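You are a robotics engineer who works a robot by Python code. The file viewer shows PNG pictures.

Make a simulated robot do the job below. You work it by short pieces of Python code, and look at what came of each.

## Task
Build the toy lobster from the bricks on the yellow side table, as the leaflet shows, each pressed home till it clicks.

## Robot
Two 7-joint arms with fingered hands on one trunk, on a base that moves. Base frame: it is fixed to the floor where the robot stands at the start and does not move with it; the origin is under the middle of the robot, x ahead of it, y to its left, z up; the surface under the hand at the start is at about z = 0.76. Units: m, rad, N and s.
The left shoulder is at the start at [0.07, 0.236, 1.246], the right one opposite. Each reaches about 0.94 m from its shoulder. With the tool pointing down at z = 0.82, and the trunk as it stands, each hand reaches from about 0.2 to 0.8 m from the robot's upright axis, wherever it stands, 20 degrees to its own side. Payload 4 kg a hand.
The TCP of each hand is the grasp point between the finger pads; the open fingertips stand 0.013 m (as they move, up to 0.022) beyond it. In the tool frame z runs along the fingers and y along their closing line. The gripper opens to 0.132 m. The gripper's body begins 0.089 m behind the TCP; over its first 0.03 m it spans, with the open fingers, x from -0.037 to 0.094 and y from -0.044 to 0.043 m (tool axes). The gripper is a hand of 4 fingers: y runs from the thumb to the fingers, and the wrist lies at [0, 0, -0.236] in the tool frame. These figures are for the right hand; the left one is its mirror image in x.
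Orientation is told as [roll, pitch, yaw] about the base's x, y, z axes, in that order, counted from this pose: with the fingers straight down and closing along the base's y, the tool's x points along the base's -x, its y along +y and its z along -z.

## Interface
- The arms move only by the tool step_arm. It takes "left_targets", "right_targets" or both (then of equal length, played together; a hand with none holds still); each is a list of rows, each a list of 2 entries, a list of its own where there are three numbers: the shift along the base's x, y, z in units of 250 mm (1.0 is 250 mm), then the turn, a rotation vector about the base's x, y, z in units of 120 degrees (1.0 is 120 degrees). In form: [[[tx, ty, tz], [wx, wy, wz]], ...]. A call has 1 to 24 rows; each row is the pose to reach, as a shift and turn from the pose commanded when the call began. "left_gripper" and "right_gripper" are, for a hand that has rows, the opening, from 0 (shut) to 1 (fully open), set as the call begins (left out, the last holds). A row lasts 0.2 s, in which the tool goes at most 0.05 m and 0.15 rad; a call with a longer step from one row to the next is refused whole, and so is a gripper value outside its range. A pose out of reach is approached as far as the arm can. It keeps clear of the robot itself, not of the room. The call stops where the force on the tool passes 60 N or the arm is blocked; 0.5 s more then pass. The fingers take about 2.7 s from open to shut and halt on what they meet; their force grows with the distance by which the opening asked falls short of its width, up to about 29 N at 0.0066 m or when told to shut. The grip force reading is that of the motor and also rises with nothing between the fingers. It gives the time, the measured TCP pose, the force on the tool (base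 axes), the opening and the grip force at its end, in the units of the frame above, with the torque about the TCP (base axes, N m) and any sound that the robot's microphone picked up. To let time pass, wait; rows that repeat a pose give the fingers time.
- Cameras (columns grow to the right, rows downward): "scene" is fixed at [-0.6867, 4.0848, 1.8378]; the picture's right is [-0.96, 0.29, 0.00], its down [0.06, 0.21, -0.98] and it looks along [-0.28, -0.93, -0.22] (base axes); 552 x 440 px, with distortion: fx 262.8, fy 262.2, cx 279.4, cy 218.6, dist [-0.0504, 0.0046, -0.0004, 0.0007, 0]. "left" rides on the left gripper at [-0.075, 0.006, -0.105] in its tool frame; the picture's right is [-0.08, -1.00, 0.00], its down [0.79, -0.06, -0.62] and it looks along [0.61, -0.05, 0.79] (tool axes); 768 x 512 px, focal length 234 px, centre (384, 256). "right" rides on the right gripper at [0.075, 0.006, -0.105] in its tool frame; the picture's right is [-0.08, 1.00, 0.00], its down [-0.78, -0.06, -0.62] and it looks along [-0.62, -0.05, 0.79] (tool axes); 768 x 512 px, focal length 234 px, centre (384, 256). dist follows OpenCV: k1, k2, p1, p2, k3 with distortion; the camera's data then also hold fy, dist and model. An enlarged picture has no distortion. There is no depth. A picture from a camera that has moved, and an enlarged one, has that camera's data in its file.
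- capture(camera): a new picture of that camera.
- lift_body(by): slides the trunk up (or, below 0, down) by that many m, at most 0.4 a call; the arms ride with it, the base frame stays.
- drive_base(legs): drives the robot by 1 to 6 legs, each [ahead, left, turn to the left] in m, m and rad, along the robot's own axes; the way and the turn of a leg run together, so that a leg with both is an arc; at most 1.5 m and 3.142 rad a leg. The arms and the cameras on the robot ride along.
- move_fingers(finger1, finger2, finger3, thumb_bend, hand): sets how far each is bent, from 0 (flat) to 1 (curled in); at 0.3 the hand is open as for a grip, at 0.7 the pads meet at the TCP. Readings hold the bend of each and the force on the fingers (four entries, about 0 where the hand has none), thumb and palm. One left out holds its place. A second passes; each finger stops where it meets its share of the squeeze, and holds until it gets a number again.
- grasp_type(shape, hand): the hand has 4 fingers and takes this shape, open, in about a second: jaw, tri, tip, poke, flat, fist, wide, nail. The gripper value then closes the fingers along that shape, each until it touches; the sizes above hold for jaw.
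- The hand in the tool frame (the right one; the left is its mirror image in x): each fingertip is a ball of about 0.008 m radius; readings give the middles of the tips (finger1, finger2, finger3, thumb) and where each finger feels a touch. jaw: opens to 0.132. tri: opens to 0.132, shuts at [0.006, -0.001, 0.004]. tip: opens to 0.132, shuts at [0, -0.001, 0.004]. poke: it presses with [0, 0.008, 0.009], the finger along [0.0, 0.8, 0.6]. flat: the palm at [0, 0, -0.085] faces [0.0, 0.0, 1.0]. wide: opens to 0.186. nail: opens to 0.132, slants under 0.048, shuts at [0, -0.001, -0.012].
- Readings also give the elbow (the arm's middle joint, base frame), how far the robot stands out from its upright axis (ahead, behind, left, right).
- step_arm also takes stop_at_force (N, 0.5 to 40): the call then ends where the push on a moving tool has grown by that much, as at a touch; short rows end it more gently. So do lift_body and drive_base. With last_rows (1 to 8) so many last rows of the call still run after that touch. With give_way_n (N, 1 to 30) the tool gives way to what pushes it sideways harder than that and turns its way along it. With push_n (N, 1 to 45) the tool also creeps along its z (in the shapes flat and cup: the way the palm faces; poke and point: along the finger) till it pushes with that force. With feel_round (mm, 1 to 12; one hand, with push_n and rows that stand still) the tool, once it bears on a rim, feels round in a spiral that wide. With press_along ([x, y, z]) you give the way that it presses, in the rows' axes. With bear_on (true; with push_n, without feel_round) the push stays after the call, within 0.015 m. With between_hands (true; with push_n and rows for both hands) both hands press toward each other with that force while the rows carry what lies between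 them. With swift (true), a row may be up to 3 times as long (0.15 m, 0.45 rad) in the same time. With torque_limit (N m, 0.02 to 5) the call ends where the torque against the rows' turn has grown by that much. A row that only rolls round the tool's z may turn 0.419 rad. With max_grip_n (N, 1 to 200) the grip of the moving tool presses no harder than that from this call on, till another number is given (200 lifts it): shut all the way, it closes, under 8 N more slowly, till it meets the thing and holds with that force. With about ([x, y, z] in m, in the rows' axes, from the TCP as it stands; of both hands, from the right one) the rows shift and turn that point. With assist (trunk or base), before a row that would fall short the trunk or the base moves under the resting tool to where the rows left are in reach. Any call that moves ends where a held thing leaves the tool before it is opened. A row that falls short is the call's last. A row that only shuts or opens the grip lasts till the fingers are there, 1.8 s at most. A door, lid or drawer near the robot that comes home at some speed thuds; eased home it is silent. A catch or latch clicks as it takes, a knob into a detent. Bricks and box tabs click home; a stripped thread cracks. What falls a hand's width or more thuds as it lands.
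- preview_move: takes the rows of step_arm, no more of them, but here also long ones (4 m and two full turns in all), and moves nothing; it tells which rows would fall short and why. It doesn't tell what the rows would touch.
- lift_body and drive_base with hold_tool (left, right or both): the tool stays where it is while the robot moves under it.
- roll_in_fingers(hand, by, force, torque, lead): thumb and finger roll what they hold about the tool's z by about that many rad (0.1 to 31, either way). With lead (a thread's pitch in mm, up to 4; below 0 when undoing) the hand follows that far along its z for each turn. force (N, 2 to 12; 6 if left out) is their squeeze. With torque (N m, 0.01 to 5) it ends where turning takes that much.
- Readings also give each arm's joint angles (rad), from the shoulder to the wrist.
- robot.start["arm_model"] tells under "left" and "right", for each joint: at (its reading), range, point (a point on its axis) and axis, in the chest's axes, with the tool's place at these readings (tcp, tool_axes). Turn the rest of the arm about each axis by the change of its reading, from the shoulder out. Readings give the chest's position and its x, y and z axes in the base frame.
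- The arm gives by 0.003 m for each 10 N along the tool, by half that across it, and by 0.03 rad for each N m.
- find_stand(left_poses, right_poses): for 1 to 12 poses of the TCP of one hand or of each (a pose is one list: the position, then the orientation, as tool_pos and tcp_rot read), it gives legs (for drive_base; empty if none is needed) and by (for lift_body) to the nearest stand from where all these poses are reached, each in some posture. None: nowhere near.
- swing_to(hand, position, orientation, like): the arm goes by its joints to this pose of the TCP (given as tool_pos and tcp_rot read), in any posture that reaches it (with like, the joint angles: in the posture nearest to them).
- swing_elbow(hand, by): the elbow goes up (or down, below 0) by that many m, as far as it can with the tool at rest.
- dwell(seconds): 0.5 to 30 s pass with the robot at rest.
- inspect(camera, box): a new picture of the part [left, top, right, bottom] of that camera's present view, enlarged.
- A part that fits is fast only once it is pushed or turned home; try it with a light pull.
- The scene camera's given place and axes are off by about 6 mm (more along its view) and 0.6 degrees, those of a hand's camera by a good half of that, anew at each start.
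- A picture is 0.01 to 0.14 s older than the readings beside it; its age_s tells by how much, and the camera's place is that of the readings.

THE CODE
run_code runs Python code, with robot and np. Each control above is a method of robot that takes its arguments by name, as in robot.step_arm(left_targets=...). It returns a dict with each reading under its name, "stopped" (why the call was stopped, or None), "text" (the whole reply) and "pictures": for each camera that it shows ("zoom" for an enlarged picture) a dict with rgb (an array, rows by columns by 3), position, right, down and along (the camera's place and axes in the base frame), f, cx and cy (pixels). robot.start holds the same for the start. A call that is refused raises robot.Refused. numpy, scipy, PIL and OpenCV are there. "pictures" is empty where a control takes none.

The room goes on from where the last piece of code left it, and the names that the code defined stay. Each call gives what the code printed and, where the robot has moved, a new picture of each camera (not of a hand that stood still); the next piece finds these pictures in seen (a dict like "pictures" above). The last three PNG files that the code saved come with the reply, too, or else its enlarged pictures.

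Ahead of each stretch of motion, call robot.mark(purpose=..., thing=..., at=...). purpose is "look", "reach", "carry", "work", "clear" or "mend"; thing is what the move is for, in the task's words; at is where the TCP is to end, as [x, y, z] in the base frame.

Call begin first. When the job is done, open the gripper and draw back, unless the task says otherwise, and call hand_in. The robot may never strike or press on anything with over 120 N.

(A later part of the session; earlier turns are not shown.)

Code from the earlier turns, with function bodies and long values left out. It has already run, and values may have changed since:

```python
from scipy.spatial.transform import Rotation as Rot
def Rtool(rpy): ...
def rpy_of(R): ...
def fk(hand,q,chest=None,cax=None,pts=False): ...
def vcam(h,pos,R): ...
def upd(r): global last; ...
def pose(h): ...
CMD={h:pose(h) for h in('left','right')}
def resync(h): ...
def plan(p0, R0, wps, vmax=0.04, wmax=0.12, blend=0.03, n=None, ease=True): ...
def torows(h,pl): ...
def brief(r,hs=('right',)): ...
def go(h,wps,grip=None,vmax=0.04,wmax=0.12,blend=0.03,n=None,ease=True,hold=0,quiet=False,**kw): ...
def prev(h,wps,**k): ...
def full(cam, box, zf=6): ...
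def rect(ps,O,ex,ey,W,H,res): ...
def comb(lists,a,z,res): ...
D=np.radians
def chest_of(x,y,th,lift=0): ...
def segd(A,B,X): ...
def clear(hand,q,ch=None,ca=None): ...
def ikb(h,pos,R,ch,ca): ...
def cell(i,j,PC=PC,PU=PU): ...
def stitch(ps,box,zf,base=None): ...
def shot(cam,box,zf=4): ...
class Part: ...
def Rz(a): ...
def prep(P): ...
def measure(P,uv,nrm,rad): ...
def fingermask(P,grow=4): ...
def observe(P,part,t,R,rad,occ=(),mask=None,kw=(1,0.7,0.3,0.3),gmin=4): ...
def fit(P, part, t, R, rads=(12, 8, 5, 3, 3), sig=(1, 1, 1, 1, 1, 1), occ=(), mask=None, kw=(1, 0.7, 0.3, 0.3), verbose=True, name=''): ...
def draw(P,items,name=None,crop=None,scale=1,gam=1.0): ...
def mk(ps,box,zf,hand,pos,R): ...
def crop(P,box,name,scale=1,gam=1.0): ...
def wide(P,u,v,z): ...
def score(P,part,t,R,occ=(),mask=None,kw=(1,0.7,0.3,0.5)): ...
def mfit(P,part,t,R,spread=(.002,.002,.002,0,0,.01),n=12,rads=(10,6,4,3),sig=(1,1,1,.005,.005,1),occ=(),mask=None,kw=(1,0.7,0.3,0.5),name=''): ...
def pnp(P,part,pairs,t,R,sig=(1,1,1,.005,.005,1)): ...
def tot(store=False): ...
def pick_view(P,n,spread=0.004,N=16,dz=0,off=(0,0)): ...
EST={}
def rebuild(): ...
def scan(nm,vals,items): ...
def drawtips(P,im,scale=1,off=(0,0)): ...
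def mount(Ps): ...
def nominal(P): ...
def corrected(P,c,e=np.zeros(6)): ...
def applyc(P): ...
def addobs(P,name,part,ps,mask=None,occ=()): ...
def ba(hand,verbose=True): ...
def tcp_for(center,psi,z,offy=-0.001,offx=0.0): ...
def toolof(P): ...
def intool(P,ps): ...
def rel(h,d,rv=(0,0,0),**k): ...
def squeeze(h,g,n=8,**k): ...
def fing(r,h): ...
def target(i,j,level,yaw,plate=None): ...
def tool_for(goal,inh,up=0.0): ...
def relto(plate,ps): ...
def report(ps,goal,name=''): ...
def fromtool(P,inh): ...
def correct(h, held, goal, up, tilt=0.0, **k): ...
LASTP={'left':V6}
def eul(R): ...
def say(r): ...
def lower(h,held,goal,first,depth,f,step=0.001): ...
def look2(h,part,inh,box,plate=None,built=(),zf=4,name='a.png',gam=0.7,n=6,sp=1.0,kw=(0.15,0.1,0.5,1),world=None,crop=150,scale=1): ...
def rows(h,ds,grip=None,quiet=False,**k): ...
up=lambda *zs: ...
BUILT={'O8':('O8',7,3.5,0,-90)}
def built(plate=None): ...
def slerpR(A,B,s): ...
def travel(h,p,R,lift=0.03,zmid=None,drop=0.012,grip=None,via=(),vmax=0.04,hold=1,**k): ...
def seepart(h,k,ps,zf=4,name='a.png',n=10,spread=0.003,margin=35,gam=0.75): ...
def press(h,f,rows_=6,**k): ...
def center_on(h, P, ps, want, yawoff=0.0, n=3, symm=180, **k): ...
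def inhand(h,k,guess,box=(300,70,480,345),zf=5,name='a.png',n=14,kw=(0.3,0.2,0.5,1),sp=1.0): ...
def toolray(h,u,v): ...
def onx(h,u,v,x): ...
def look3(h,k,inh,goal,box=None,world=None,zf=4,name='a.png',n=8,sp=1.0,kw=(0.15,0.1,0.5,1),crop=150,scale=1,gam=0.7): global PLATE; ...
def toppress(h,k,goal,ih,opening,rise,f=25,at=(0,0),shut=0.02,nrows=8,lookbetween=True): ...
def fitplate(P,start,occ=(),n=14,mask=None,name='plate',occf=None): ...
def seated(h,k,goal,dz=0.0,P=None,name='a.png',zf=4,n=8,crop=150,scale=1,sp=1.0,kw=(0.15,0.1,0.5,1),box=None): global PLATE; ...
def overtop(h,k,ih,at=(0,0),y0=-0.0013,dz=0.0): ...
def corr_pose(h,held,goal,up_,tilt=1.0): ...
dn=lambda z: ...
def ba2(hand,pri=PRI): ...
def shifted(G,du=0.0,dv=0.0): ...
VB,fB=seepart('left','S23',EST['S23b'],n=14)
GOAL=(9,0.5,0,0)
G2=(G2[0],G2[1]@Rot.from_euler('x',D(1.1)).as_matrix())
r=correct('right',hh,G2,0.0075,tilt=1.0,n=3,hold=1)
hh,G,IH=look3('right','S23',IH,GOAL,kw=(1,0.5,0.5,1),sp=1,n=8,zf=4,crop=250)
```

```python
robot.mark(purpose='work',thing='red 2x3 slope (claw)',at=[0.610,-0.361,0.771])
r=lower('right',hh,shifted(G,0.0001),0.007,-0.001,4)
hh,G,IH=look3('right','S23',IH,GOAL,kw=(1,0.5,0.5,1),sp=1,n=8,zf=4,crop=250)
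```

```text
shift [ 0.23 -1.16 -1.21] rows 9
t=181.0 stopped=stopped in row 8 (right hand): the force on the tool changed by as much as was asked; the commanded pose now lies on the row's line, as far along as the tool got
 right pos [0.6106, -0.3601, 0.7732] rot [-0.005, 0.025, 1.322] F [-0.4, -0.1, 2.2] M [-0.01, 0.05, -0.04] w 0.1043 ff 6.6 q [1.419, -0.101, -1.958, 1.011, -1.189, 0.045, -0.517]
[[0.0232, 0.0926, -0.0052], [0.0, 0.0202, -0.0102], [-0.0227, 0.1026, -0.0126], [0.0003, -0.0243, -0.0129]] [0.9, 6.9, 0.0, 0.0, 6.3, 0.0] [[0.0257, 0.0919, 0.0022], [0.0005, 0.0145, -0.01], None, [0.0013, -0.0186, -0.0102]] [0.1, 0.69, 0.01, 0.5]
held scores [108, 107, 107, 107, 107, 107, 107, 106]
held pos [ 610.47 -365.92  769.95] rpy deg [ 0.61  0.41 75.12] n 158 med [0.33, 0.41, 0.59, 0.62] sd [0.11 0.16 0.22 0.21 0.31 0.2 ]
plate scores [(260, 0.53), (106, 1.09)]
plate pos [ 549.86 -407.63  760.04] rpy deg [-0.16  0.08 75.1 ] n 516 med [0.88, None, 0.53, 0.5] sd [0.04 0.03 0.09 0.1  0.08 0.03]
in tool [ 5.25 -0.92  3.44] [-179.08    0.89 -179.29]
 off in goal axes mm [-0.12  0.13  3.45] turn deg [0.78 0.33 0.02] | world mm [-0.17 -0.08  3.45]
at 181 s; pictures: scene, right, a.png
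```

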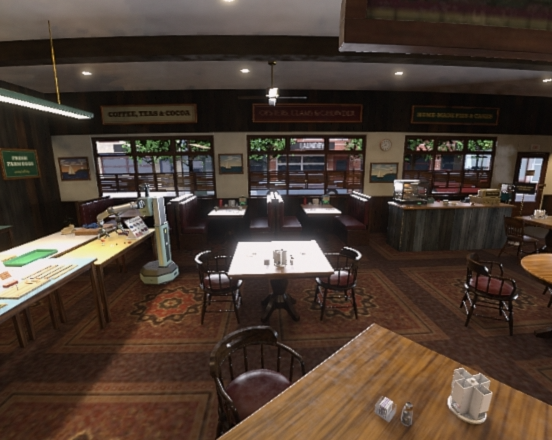

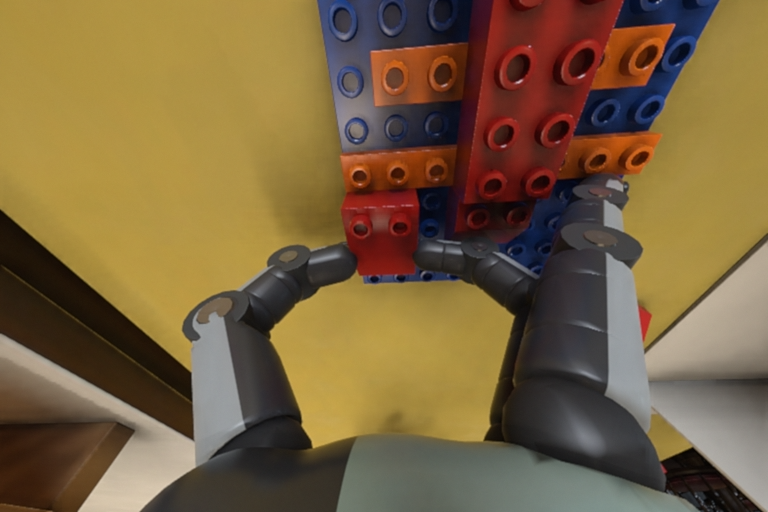

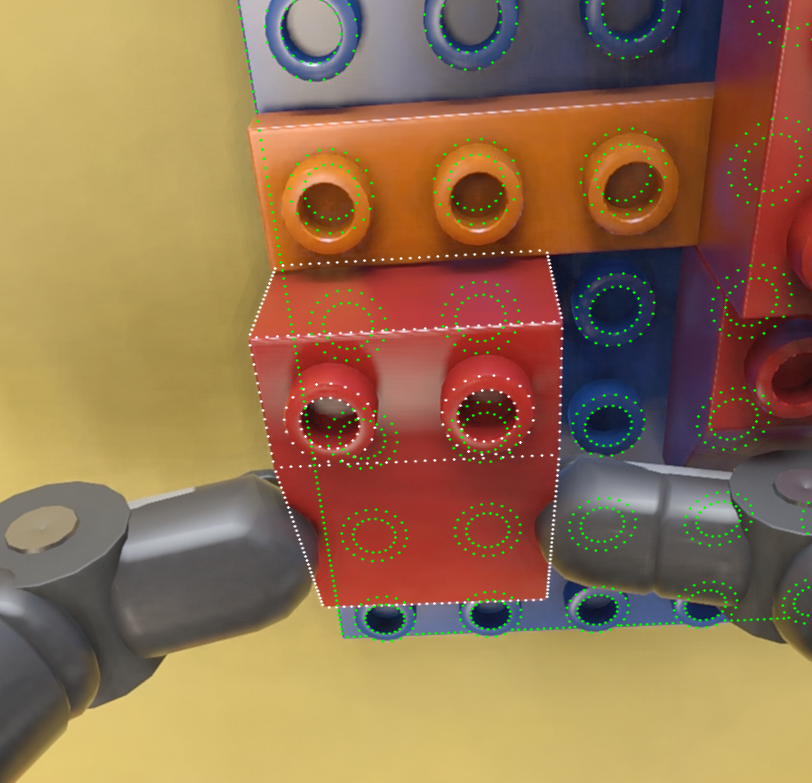

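```python
r=rows('right',up(0.5,1,2.5,9,15),grip=0.265)
hh,G,IH2=seated('right','S23',GOAL,0.003,kw=(1,0.5,0.5,1),name=None)
t_,R_=relto(G,hh)
if np.abs(t_[:2]).max()<0.0008 and t_[2]<0.0042:
    Rt=toolof(LASTP['right'])[1];pt=IH2[0]+IH2[1]@np.array([0.004,0,0.014]);d=Rt@np.array([pt[0],pt[1]+0.0015,0]);d[2]=0;print(d,pt)
    r=rows('right',[d*0.5,d,d,d,d],grip=0.015,max_grip_n=8)
    r=press('right',32,10,press_along=[0,0,-1])
    hh,G,IH2=seated('right','S23',GOAL,kw=(1,0.5,0.5,1),crop=250,sp=1.5,n=12)
```

```text
t=183.3 stopped=None
 right pos [0.609, -0.3588, 0.7873] rot [-0.006, 0.024, 1.325] F [0.0, -0.5, 0.6] M [-0.02, -0.03, 0.0] w 0.0345 ff 0.1 q [1.443, -0.082, -1.939, 1.059, -1.21, 0.038, -0.496]
[[0.0238, 0.0997, -0.0107], [-0.0001, 0.0248, -0.0101], [-0.0227, 0.1026, -0.0126], [-0.0003, -0.0268, -0.0129]] [0.0, 0.0, 0.0, 0.0, 0.1, 0.1] None [0.03, 0.64, 0.01, 0.46]
plate scores [(414, 0.51), (154, 1.41)]
plate pos [ 548.91 -408.38  760.67] rpy deg [-6.000e-02 -6.000e-02  7.518e+01] n 803 med [1.55, None, 0.53, 0.47] sd [0.04 0.03 0.09 0.08 0.08 0.03]
S23 scores [129, 128, 128, 128, 128, 89, 80, 47]
S23 pos [ 609.52 -366.57  770.47] rpy deg [ 0.67  0.31 75.08] n 170 med [0.27, 0.29, 0.59, 0.42] sd [0.11 0.18 0.26 0.24 0.35 0.19]
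in tool [ 4.92 -1.65 18.05] [-178.93    0.8  -179.22]
 off in goal axes mm [-0.06  0.09  3.29] turn deg [ 0.73  0.37 -0.1 ] | world mm [-0.11 -0.04  3.29]
[ 0.00017346 -0.00120076  0.        ] [ 0.00112226 -0.00196161  0.00399728]
t=186.2 stopped=None
 right pos [0.6096, -0.3605, 0.7877] rot [-0.004, 0.024, 1.325] F [-0.9, -0.1, 0.4] M [-0.01, 0.01, 0.0] w 0.0001 ff 8.1 q [1.445, -0.08, -1.937, 1.058, -1.211, 0.04, -0.497]
[[0.0232, 0.0895, -0.002], [-0.0004, 0.0038, -0.0108], [-0.023, 0.0902, -0.0027], [0.0003, -0.0093, -0.0127]] [0.0, 0.0, 0.1, 0.0, 0.0, 0.0] None [0.14, 0.76, 0.14, 0.89]
t=188.6 stopped=None
 right pos [0.6108, -0.359, 0.7761] rot [0.015, 0.019, 1.332] F [0.4, 0.2, 30.0] M [0.03, 0.91, 0.29] w 0.0001 ff 8.1 q [1.415, -0.119, -1.96, 0.96, -1.201, 0.082, -0.555]
  mean F [0.43, 0.75, 21.74]
  >> heard: click
[[0.0233, 0.082, 0.0014], [-0.0004, 0.0051, -0.0128], [-0.0231, 0.0853, -0.0005], [0.0008, -0.0089, -0.0163]] [7.5, 20.9, 4.1, 0.0, 22.2, 0.1] [[0.0228, 0.0839, 0.0068], [0.0012, 0.0019, -0.0075], [-0.0241, 0.0848, 0.0062], [0.0029, -0.0048, -0.008]] [0.22, 0.77, 0.2, 0.92]
plate scores [(241, 0.53), (74, 1.49)]
plate pos [ 549.52 -407.1   759.69] rpy deg [-1.900e-01  3.000e-02  7.518e+01] n 482 med [0.57, None, 0.46, 0.55] sd [0.04 0.03 0.1  0.1  0.09 0.03]
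S23 scores [82, 82, 81, 81, 81, 81, 81, 47]
S23 pos [ 610.09 -365.25  766.4 ] rpy deg [-3.000e-02 -3.700e-01  7.534e+01] n 124 med [0.28, 0.5, 0.67, 0.51] sd [0.21 0.34 0.44 0.87 0.51 0.39]
in tool [ 6.12 -0.63  9.32] [ 179.12    1.4  -179.11]
 off in goal axes mm [-0.05  0.13  0.18] turn deg [ 0.16 -0.4   0.16] | world mm [-0.14 -0.02  0.18]
at 189 s; pictures: scene, right, a.png
```

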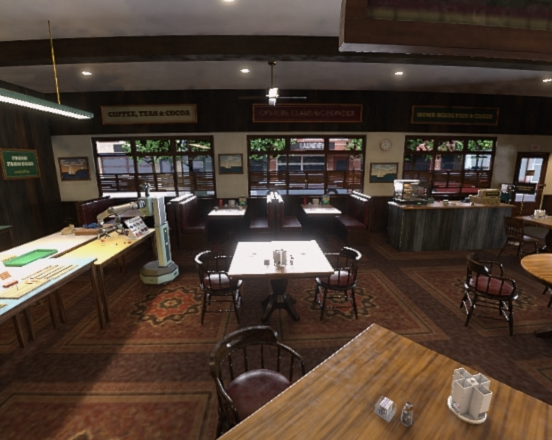

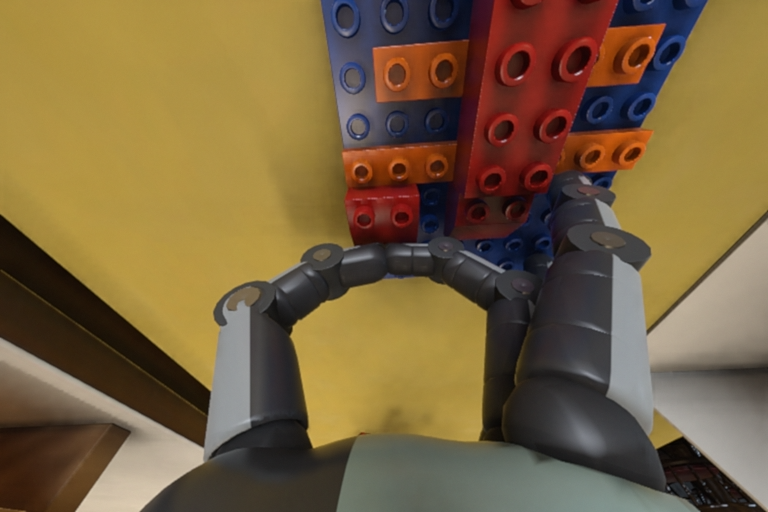

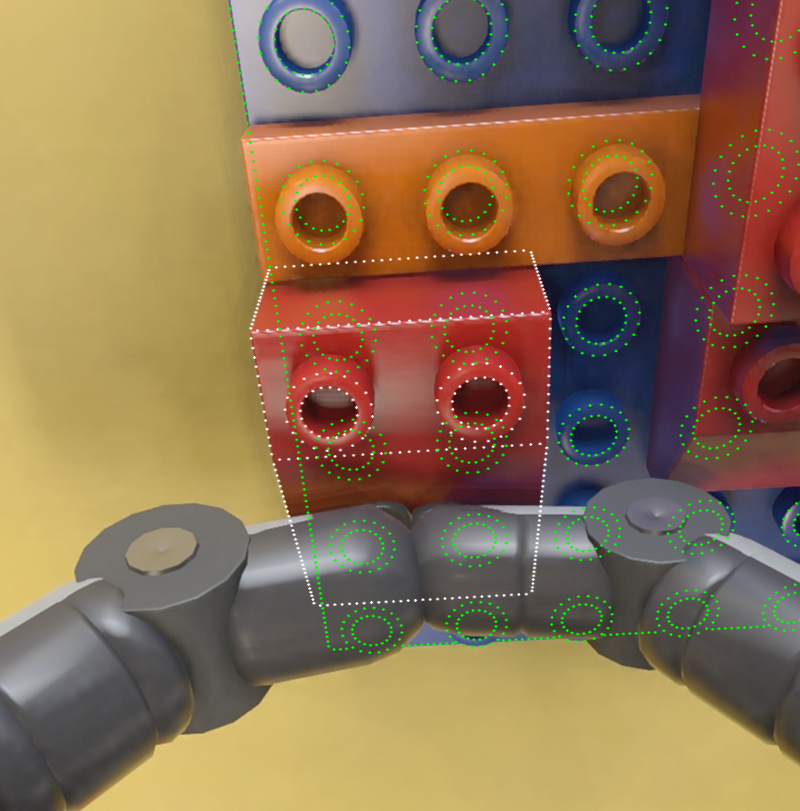

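```python
BUILT['clawF']=('S23',9,0.5,0,0)
robot.mark(purpose='clear',thing='red 2x3 slope (claw)',at=[0.49,-0.67,0.88])
r=rows('right',up(11,24,45),quiet=True);resync('right')
p0,R0c=CMD['right'];R=Rtool((0,0,D(75)))
w=[(p0+[0,0,0.04],R),(np.array([0.49,-0.67,0.88]),R)]
t=prev('right',w);print(t)
if t.startswith('every'): r=go('right',w,grip=1.0,vmax=0.04)
robot.mark(purpose='reach',thing='red 2x3 slope (claw)',at=[0.740,-0.014,0.763])
V,f=seepart('left','S23',fB,n=6,spread=0.001,name=None)
r=center_on('left',V,f,(0.005,-0.001,0.0035))
r=squeeze('left',0.0,9)
robot.mark(purpose='carry',thing='red 2x3 slope (claw)',at=[0.518,-0.336,0.771])
r=rel('left',[0,0,0.035],vmax=0.01);fing(r,'left')
IH=inhand('left','S23',(np.array([0.005,-0.002,0.003]),np.diag([-1.,1,-1])),box=(315,180,465,330),zf=6,kw=(1,0.5,0.5,1),sp=1.5,n=24)
```

```text
every row is in reach
right fingertips at the last pose, as now bent (base frame): [[0.408, -0.671, 0.877], [0.487, -0.669, 0.891], [0.423, -0.627, 0.876], [0.5, -0.672, 0.893]]
t=193.0 stopped=None
 right pos [0.4912, -0.669, 0.8791] rot [0.001, 0.0, 1.306] F [-0.2, 0.3, 0.9] M [0.01, 0.02, -0.02] w 0.1311 ff 0.1 q [1.735, 0.773, -2.025, 1.646, -1.223, 0.089, -0.792]
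S23 scores [124, 124, 124, 124, 124, 124]
S23 pos [744.61 -16.55 759.96] rpy deg [-5.0000e-02  4.0000e-02  1.3696e+02] n 178 med [0.37, 0.6, 0.75, 0.89] sd [0.14 0.11 0.28 0.17 0.17 0.21]
in tool [ 5.88 -1.96 35.25] [ 1.7980e+02 -1.0000e-02  1.7981e+02]
shift [  1.24   0.   -31.75] turn [ 0.13 -0.09  0.19]
t=194.3 stopped=None
 left pos [0.7412, -0.0134, 0.7629] rot [0.006, -0.002, 2.388] F [0.8, 0.9, -0.8] M [0.0, -0.02, 0.02] w 0.0426 ff 0.1 q [1.412, 0.855, -1.918, 1.244, -1.094, 0.049, 0.01]
t=196.0 stopped=None
 left pos [0.7426, -0.0153, 0.7623] rot [0.009, 0.0, 2.386] F [-1.0, -1.2, 3.2] M [-0.22, 0.14, -0.06] w 0.027 ff 8.7 q [1.41, 0.855, -1.916, 1.243, -1.093, 0.052, 0.009]
[-0.0002, 0.0196, -0.0117] [-0.0001, -0.0251, -0.0136] [0.9, 7.1, 2.0, 0.1, 7.0, 0.0] ['left_touch: [[-0.0237, 0.0918, 0.0036], [-0.0003, 0.0142, -0.0107], [0.0222, 0.0908, 0.0043], [0.001, -0.0181, -0.011]]']
t=198.3 stopped=None
 left pos [0.7426, -0.0136, 0.7969] rot [0.003, -0.002, 2.388] F [1.3, -0.2, -1.1] M [0.01, 0.0, -0.03] w 0.0265 ff 9.0 q [1.471, 0.892, -1.894, 1.307, -1.166, 0.044, 0.026]
[[-0.0236, 0.085, 0.0006], [0.0002, 0.0204, -0.0104], [0.0236, 0.0873, 0.0004], [0.0, -0.0237, -0.0123]] [0.0, 7.9, 0.0, 0.0, 7.7, 0.0] [None, [0.0003, 0.014, -0.0112], None, [0.0017, -0.017, -0.0107]] [0.18, 0.69, 0.16, 0.5]
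held scores [98, 97, 97, 97, 97, 97, 97, 97]
held pos [745.17 -15.43 794.73] rpy deg [  1.8   -0.97 136.45] n 150 med [0.39, 0.22, 0.67, 0.6] sd [0.17 0.14 0.16 0.49 0.49 0.26]
in tool [ 5.72 -1.84  3.67] [-178.36    1.   -179.75]
at 198 s; pictures: scene, right, left, a.png
```

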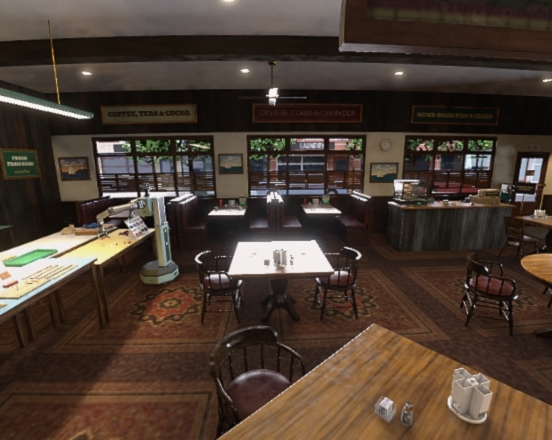

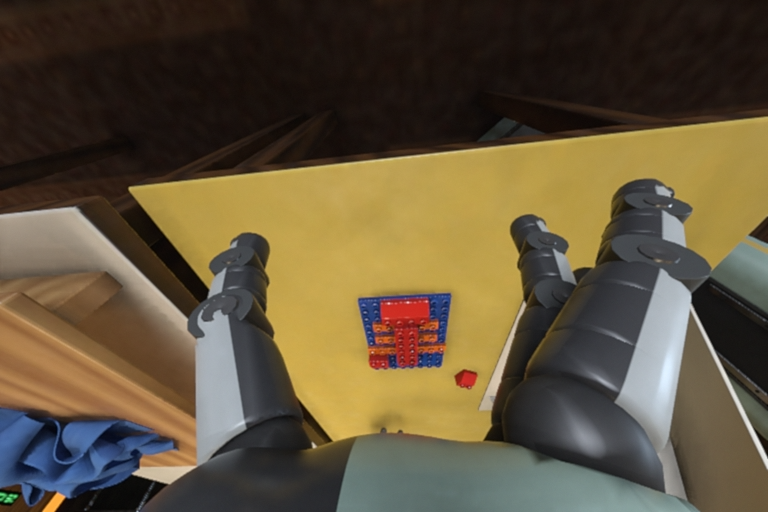

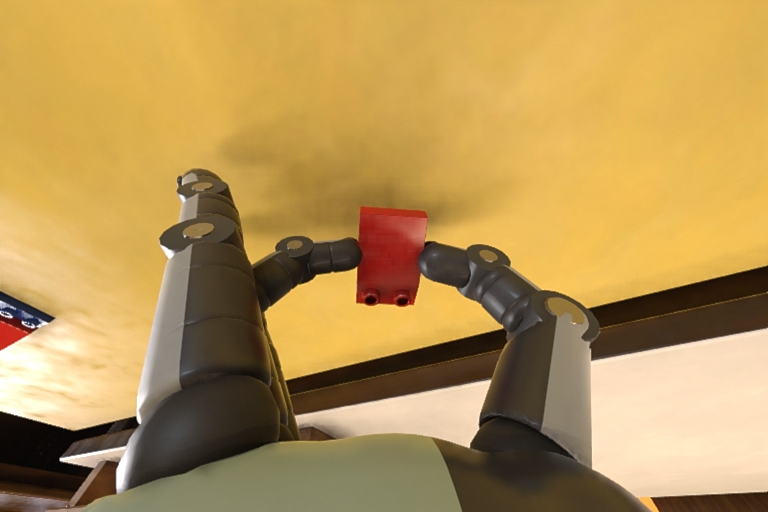

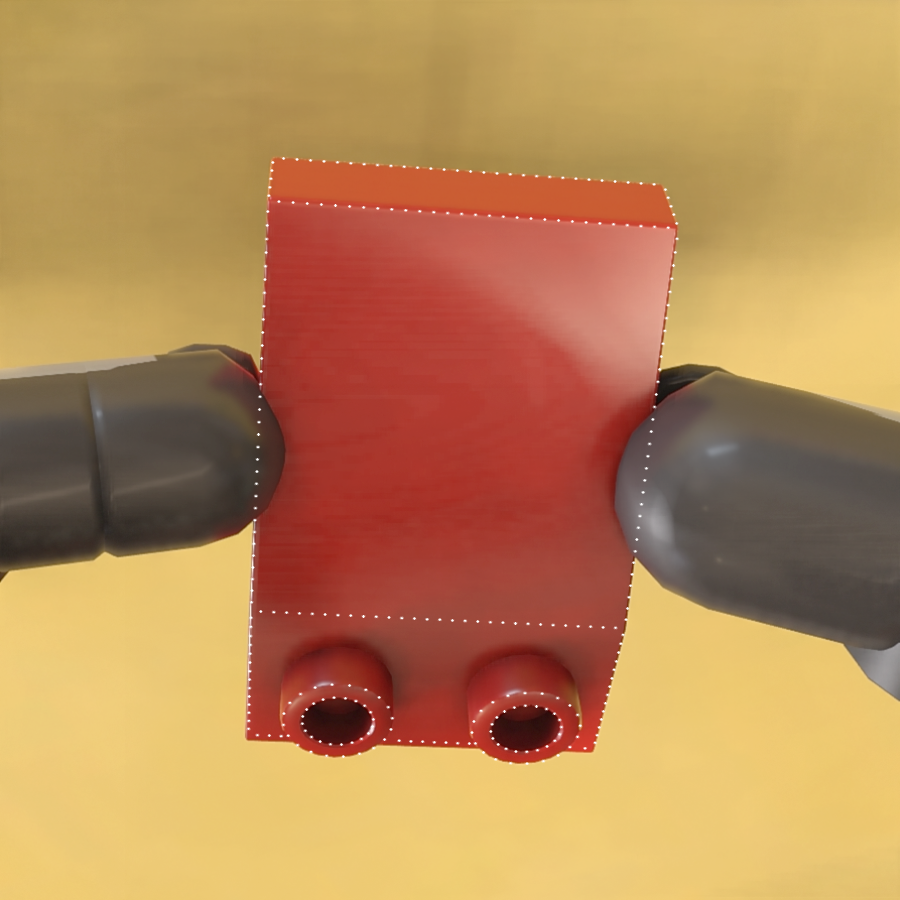

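```python
GOAL=(9,6.5,0,0)
p,R=tool_for(shifted(target(*GOAL),0.003),IH,0.019);R=slerpR(Rtool((0,0,rpy_of(R)[2])),R,0.7);print(p,rpy_of(R))
r=travel('left',p,R,lift=0.015,via=[(0.56,-0.28,0.835)],drop=0.028,vmax=0.04);fing(r,'left');print(r['left_elbow'])
hh,G,IH=look3('left','S23',IH,GOAL,kw=(1,0.5,0.5,1),sp=1,n=8,zf=4,crop=250)
```

```text
[ 0.51775723 -0.33168419  0.78840495] [-0.02223526  0.01262348  1.31591058]
t=202.1 stopped=None
 left pos [0.5194, -0.3303, 0.7895] rot [-0.014, 0.013, 1.318] F [0.0, -0.6, -0.1] M [0.01, -0.02, 0.01] w 0.0255 ff 9.6 q [1.445, 0.278, -1.915, 1.695, -1.194, -0.183, -0.07]
[[-0.0224, 0.084, 0.0012], [0.0002, 0.0204, -0.0104], [0.023, 0.0883, -0.0016], [0.0, -0.0237, -0.0123]] [0.1, 7.3, 0.0, 0.1, 7.1, 0.1] [None, [0.0002, 0.0151, -0.011], None, [0.0011, -0.0175, -0.011]] [0.18, 0.68, 0.15, 0.5]
[0.5571, -0.0638, 1.2078]
held scores [108, 107, 107, 105, 104, 101, 54, 43]
held pos [ 519.99 -336.04  787.72] rpy deg [-1.61  0.24 74.96] n 159 med [0.49, 0.91, 0.51, 0.64] sd [0.17 0.25 0.23 0.61 0.67 0.37]
plate scores [(658, 0.37), (302, 1.24)]
plate pos [ 550.78 -407.73  760.37] rpy deg [ 6.000e-02 -3.000e-02  7.536e+01] n 1118 med [0.4, None, 0.3, 0.45] sd [0.04 0.08 0.08 0.05 0.05 0.03]
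in tool [ 5.83 -1.88  3.89] [ 179.38    0.46 -179.39]
 off in goal axes mm [ 5.59 -0.07 20.87] turn deg [-1.67  0.28 -0.4 ] | world mm [ 1.49  5.38 20.88]
at 202 s; pictures: scene, left, a.png
```

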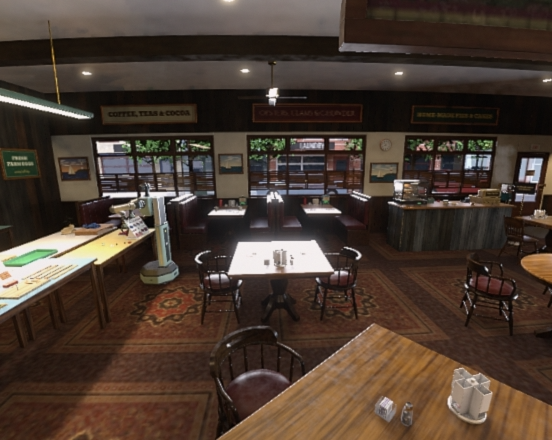

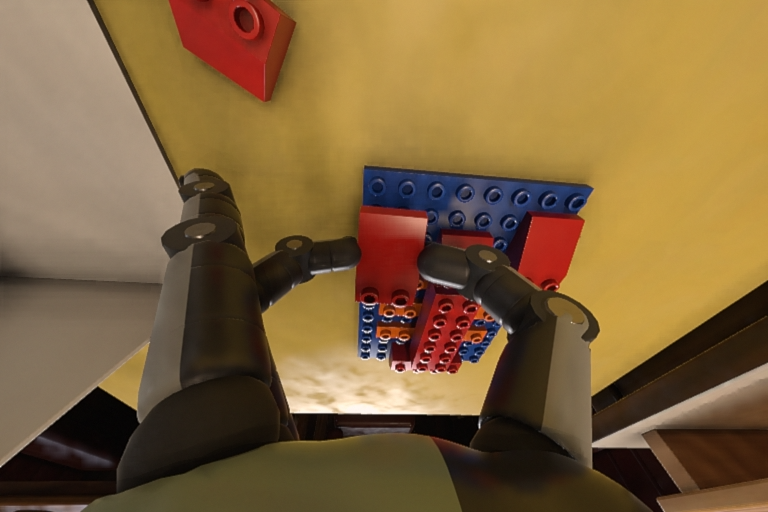

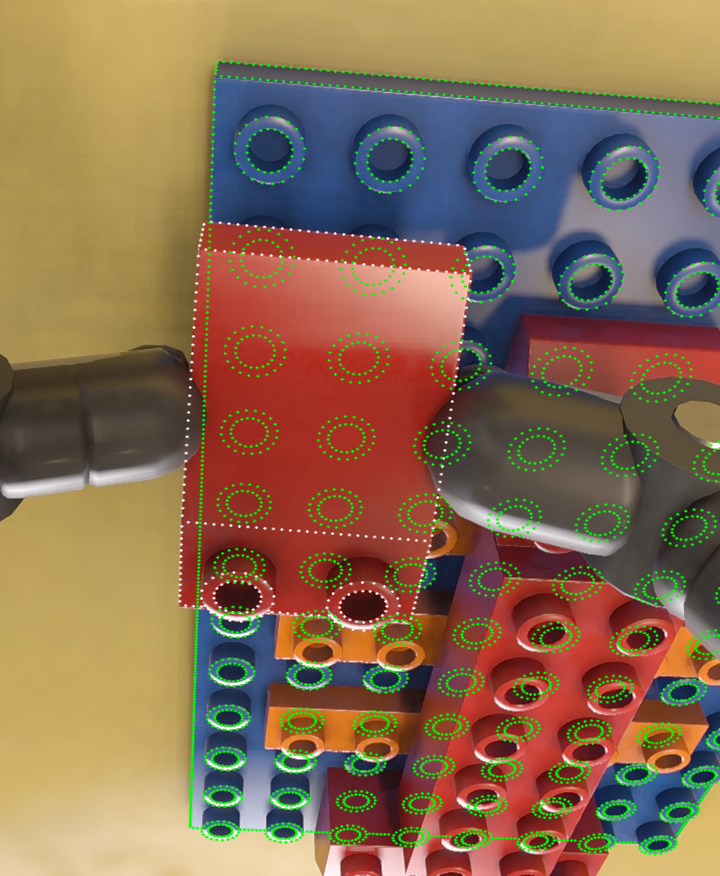

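```python
r=correct('left',hh,shifted(G,0.0008),0.0078,tilt=0.55,n=3,hold=1)
hh,G,IH=look3('left','S23',IH,GOAL,kw=(1,0.5,0.5,1),sp=1,n=8,zf=4,name=None)
t_,R_=relto(G,hh)
if np.abs(t_[:2]).max()<0.0026 and abs(eul(R_)[2])<1.0:
    robot.mark(purpose='work',thing='red 2x3 slope (claw)',at=[0.518,-0.336,0.772])
    r=lower('left',hh,shifted(G,0.0001),0.007,-0.001,4)
    hh,G,IH=look3('left','S23',IH,GOAL,kw=(1,0.5,0.5,1),sp=1,n=8,zf=4,crop=250)
```

```text
shift mm [ -1.28  -4.63 -13.03] turn deg [0.38 0.85 0.4 ]
t=202.9 stopped=None
 left pos [0.5184, -0.3356, 0.7768] rot [-0.004, 0.011, 1.329] F [0.5, 0.1, 0.2] M [-0.06, 0.02, 0.0] w 0.0255 ff 8.6 q [1.421, 0.255, -1.923, 1.649, -1.18, -0.183, -0.082]
held scores [110, 110, 110, 110, 109, 109, 109, 95]
held pos [ 518.06 -340.75  773.37] rpy deg [-0.96  0.18 75.51] n 158 med [0.5, 0.87, 0.51, 0.52] sd [0.17 0.25 0.23 0.61 0.68 0.37]
plate scores [(618, 0.39), (613, 0.51)]
plate pos [ 549.92 -407.54  759.52] rpy deg [4.000e-02 1.000e-02 7.528e+01] n 1055 med [0.46, None, 0.29, 0.49] sd [0.04 0.07 0.06 0.04 0.05 0.03]
in tool [ 5.81 -1.85  3.88] [ 179.44    0.48 -179.45]
 off in goal axes mm [ 0.49 -0.2   7.43] turn deg [-1.    0.16  0.23] | world mm [0.33 0.42 7.43]
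shift [-0.28 -0.33 -0.43] rows 9
t=205.2 stopped=stopped in row 9 (left hand): the force on the tool changed by as much as was asked; the commanded pose now lies on the row's line, as far along as the tool got
 left pos [0.5176, -0.3357, 0.7716] rot [-0.004, 0.011, 1.329] F [0.3, -0.5, 1.6] M [0.0, -0.02, 0.0] w 0.0261 ff 9.2 q [1.412, 0.253, -1.927, 1.641, -1.173, -0.188, -0.091]
[[-0.0224, 0.084, 0.0012], [0.0002, 0.0204, -0.0104], [0.023, 0.0883, -0.0016], [0.0, -0.0237, -0.0123]] [0.0, 8.0, 0.0, 0.0, 7.9, 0.0] [None, [0.0009, 0.0145, -0.0112], None, [0.0, -0.0166, -0.0114]] [0.18, 0.68, 0.15, 0.5]
held scores [112, 112, 112, 112, 112, 111, 109, 63]
held pos [ 518.01 -340.28  768.91] rpy deg [-0.8   0.16 75.43] n 156 med [0.37, 0.61, 0.55, 0.43] sd [0.16 0.25 0.22 0.59 0.66 0.35]
plate scores [(623, 0.41), (622, 0.41)]
plate pos [ 550.04 -406.68  759.35] rpy deg [3.000e-02 6.000e-02 7.517e+01] n 1053 med [0.45, None, 0.28, 0.51] sd [0.04 0.07 0.06 0.04 0.05 0.03]
in tool [ 5.8  -1.83  3.25] [ 179.67    0.57 -179.4 ]
 off in goal axes mm [-0.02 -0.03  3.2 ] turn deg [-0.82  0.09  0.27] | world mm [ 0.03 -0.03  3.2 ]
at 205 s; pictures: scene, left, a.png
```

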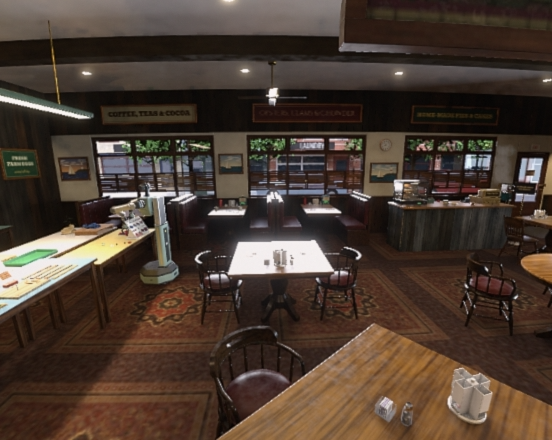

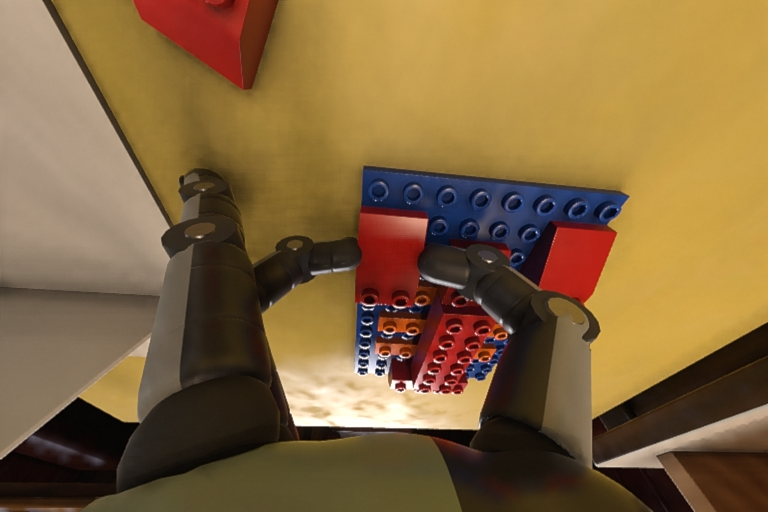

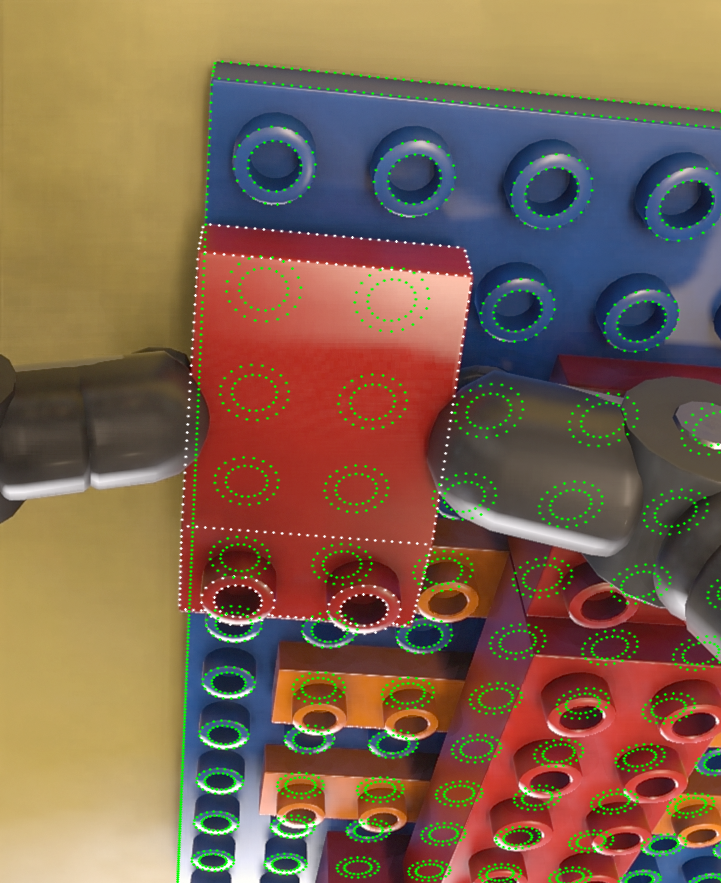

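```python
r=rows('left',up(0.5,1,2.5,9,15.5),grip=0.26)
hh,G,IH2=seated('left','S23',GOAL,0.003,kw=(1,0.5,0.5,1),name=None)
t_,R_=relto(G,hh)
if np.abs(t_[:2]).max()<0.0008 and t_[2]<0.0042:
    Rt=toolof(LASTP['left'])[1];pt=IH2[0]+IH2[1]@np.array([0.004,0,0.014]);d=Rt@np.array([pt[0],pt[1]+0.0015,0]);d[2]=0;print(d,pt)
    r=rows('left',[d*0.5,d,d,d],grip=0.0,max_grip_n=8)
    r=press('left',30,10,press_along=[0,0,-1])
    hh,G,IH2=seated('left','S23',GOAL,kw=(1,0.5,0.5,1),crop=250,sp=1.5,n=12)
```

```text
t=207.6 stopped=None
 left pos [0.5166, -0.3349, 0.7862] rot [-0.004, 0.011, 1.329] F [-0.1, -0.2, -0.1] M [0.0, 0.04, 0.01] w 0.0352 ff 0.2 q [1.436, 0.264, -1.908, 1.674, -1.201, -0.175, -0.066]
[[-0.0225, 0.1009, -0.0109], [0.0002, 0.0255, -0.0116], [0.0229, 0.096, -0.0056], [0.0001, -0.0278, -0.0128]] [0.0, 0.0, 0.1, 0.1, 0.0, 0.1] None [0.03, 0.64, 0.07, 0.46]
plate scores [(759, 0.36), (759, 0.36)]
plate pos [ 550.25 -407.8   758.8 ] rpy deg [ 6.000e-02 -5.000e-02  7.516e+01] n 1316 med [0.24, None, 0.26, 0.46] sd [0.04 0.07 0.07 0.04 0.05 0.03]
S23 scores [132, 132, 131, 131, 131, 131, 131, 131]
S23 pos [ 518.28 -341.43  768.43] rpy deg [-8.600e-01 -2.000e-02  7.553e+01] n 175 med [0.35, 0.61, 0.48, 0.36] sd [0.18 0.24 0.24 0.65 0.74 0.38]
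in tool [ 6.11 -2.52 18.99] [ 179.54    0.65 -179.51]
 off in goal axes mm [-0.02 -0.09  3.13] turn deg [-0.93  0.03  0.37] | world mm [ 0.09 -0.05  3.13]
[ 0.00036327 -0.00242367  0.        ] [ 0.00226434 -0.00243804  0.00495101]
t=208.8 stopped=None
 left pos [0.5177, -0.3376, 0.7882] rot [-0.004, 0.011, 1.329] F [0.2, -0.3, -0.6] M [0.01, 0.0, -0.01] w 0.0099 ff 0.0 q [1.436, 0.257, -1.906, 1.663, -1.201, -0.171, -0.07]
[[-0.0237, 0.1023, -0.0126], [-0.0003, 0.0096, -0.0108], [0.023, 0.0975, -0.0084], [-0.0002, -0.0174, -0.0118]] [0.1, 0.0, 0.0, 0.1, 0.1, 0.0] None [0.02, 0.73, 0.05, 0.56]
t=211.4 stopped=None
 left pos [0.5194, -0.3376, 0.7761] rot [-0.016, 0.018, 1.327] F [0.7, 6.4, 30.8] M [-0.22, -0.04, -0.01] w 0.0033 ff 8.2 q [1.41, 0.255, -1.916, 1.634, -1.171, -0.192, -0.099]
  mean F [0.57, 4.84, 21.53]
  >> heard: click
[[-0.0231, 0.0828, 0.0022], [0.0001, 0.0039, -0.0151], [0.023, 0.0836, 0.0022], [0.0, -0.0096, -0.016]] [0.0, 25.8, 0.0, 0.0, 24.9, 0.1] [None, [0.0029, 0.0029, -0.0104], None, [0.0038, -0.0076, -0.0107]] [0.21, 0.78, 0.18, 0.94]
plate scores [(638, 0.39), (637, 0.39)]
plate pos [ 549.73 -406.61  759.91] rpy deg [4.000e-02 2.000e-02 7.511e+01] n 1077 med [0.39, None, 0.32, 0.47] sd [0.04 0.06 0.06 0.04 0.05 0.03]
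S23 scores [103, 103, 103, 103, 89, 87, 60, 56]
S23 pos [ 517.71 -340.36  766.07] rpy deg [-1.200e-01 -3.000e-02  7.528e+01] n 144 med [0.4, 0.45, 0.58, 0.38] sd [0.19 0.25 0.24 0.61 0.75 0.4 ]
in tool [ 4.74  0.94 10.12] [-179.17    1.2  -179.32]
 off in goal axes mm [-0.2  -0.03 -0.26] turn deg [-0.17 -0.05  0.17] | world mm [-0.02 -0.2  -0.26]
at 211 s; pictures: scene, left, a.png
```

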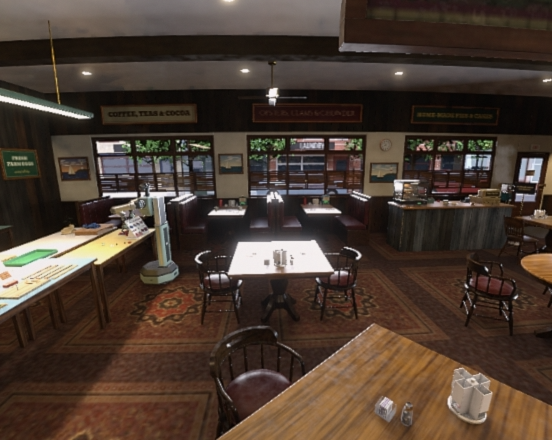

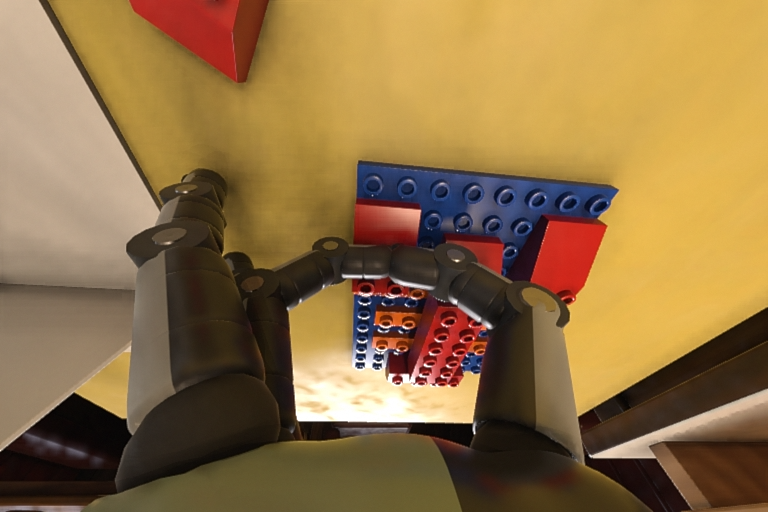

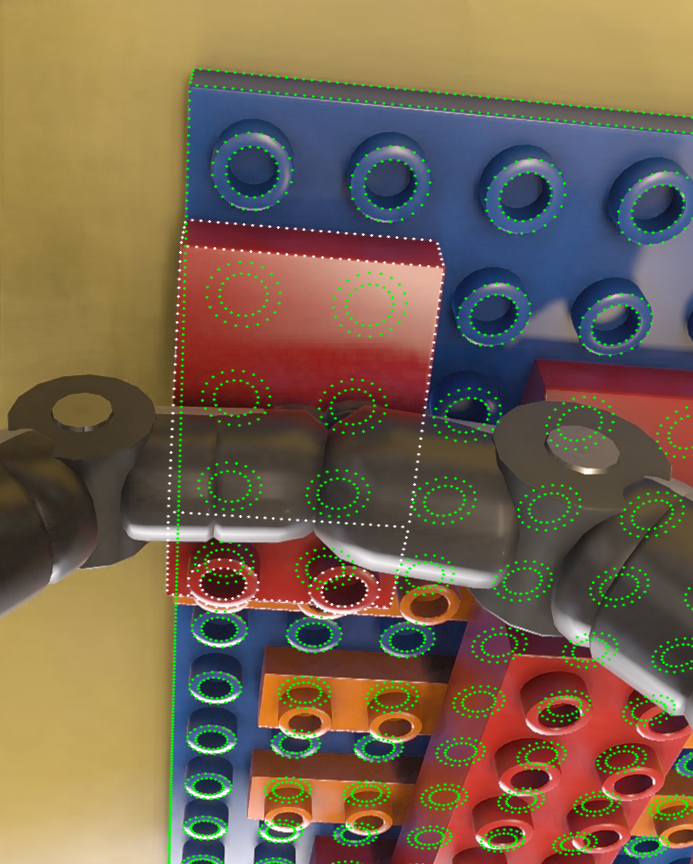

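```python
BUILT['clawN']=('S23',9,6.5,0,0)
robot.mark(purpose='reach',thing='red 2x2 slope (back)',at=[0.478,-0.241,0.761])
p,R=tcp_for(EST['S22a'][0],D(45.1),0.792,offy=-0.001,offx=0.002)
r=rows('left',up(11,24,40),quiet=True);resync('left')
r=travel('left',p,R,lift=0.008,drop=0.018,grip=0.335,vmax=0.025,hold=2);fing(r,'left');print(r['left_elbow'])
V,f=seepart('left','S22',EST['S22a'],n=14)
```

```text
t=215.5 stopped=None
 left pos [0.4749, -0.2402, 0.7906] rot [-0.002, 0.005, 0.789] F [-0.2, 0.2, -0.5] M [0.0, -0.01, -0.03] w 0.0425 ff 0.0 q [1.464, 0.483, -1.993, 2.019, -1.171, -0.286, -0.51]
[[-0.0234, 0.1029, -0.0131], [-0.0004, 0.0303, -0.0105], [0.0223, 0.1034, -0.0129], [0.0002, -0.0317, -0.012]] [0.0, 0.1, 0.0, 0.0, 0.0, 0.0] None [0.01, 0.6, 0.01, 0.42]
[0.563, 0.0057, 1.2153]
S22 scores [149, 149, 149, 149, 149, 149, 149, 149]
S22 pos [ 475.69 -241.47  760.66] rpy deg [-4.000e-02  3.000e-02 -1.351e+02] n 204 med [0.22, 0.76, 0.56, 0.38] sd [0.12 0.15 0.3  0.15 0.15 0.28]
in tool [ 0.26 -1.46 31.19] [ 1.7979e+02 -3.6000e-01  1.7000e-01]
at 216 s; pictures: scene, left, a.png
```

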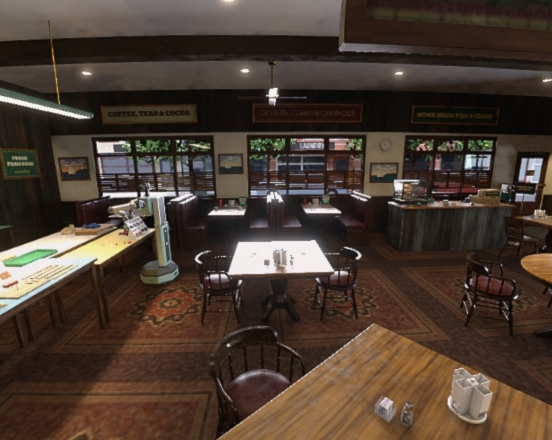

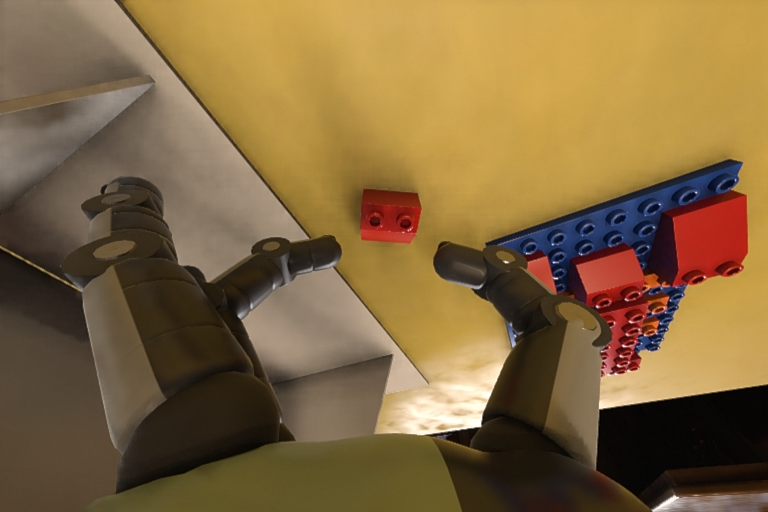

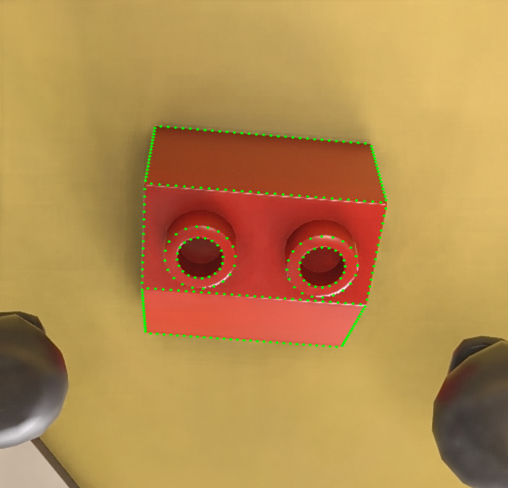

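```python
r=center_on('left',V,f,(0.002,-0.001,0.004))
r=squeeze('left',0.0,15)
robot.mark(purpose='carry',thing='red 2x2 slope (back)',at=[0.538,-0.452,0.795])
r=rel('left',[0.004,0,0.045],vmax=0.013);fing(r,'left')
IH=inhand('left','S22',(np.array([0.002,-0.002,0.003]),np.diag([1.,-1,-1])),box=(320,180,460,310),zf=6,kw=(1,0.5,0.5,1),sp=1.5,n=20)
```

```text
shift [  1.5    0.71 -27.18] turn [ 0.36 -0.11 -0.17]
t=216.7 stopped=None
 left pos [0.4768, -0.2405, 0.7636] rot [0.003, -0.003, 0.78] F [-0.1, 0.3, 0.6] M [0.01, 0.0, 0.01] w 0.0425 ff 0.0 q [1.433, 0.456, -2.033, 1.958, -1.126, -0.309, -0.553]
t=218.4 stopped=None
 left pos [0.4758, -0.2403, 0.7645] rot [0.005, -0.002, 0.779] F [-0.6, 0.9, 2.3] M [0.12, 0.14, 0.01] w 0.0266 ff 14.8 q [1.433, 0.456, -2.033, 1.958, -1.127, -0.305, -0.553]
[-0.0002, 0.0203, -0.0115] [0.0001, -0.0232, -0.0135] [1.1, 12.3, 1.4, 0.0, 12.3, 0.0] ['left_touch: [[-0.0234, 0.0934, 0.0016], [-0.0004, 0.0152, -0.0109], [0.0233, 0.0933, 0.0013], [-0.0002, -0.0165, -0.0126]]']
t=219.8 stopped=None
 left pos [0.48, -0.2403, 0.8091] rot [0.001, -0.001, 0.779] F [-0.6, -0.1, 0.2] M [0.0, -0.03, -0.03] w 0.0259 ff 14.8 q [1.513, 0.485, -1.981, 2.042, -1.201, -0.241, -0.494]
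[[-0.0228, 0.0794, 0.0028], [-0.0002, 0.0203, -0.0115], [0.0233, 0.0792, 0.0033], [0.0001, -0.0232, -0.0135]] [0.1, 12.7, 0.1, 0.0, 12.7, 0.0] [None, [-0.0004, 0.015, -0.0119], None, [-0.0001, -0.0166, -0.0128]] [0.26, 0.69, 0.26, 0.5]
held scores [108, 107, 107, 107, 107, 107, 107, 56]
held pos [ 482.66 -242.44  805.39] rpy deg [ 1.0000e-01 -1.0000e-02 -1.3494e+02] n 167 med [0.2, 0.52, 1.21, 0.85] sd [0.09 0.11 0.16 0.2  0.2  0.22]
in tool [ 1.14 -1.85  3.79] [-1.7984e+02  9.0000e-02 -4.7000e-01]
at 220 s; pictures: scene, left, a.png
```

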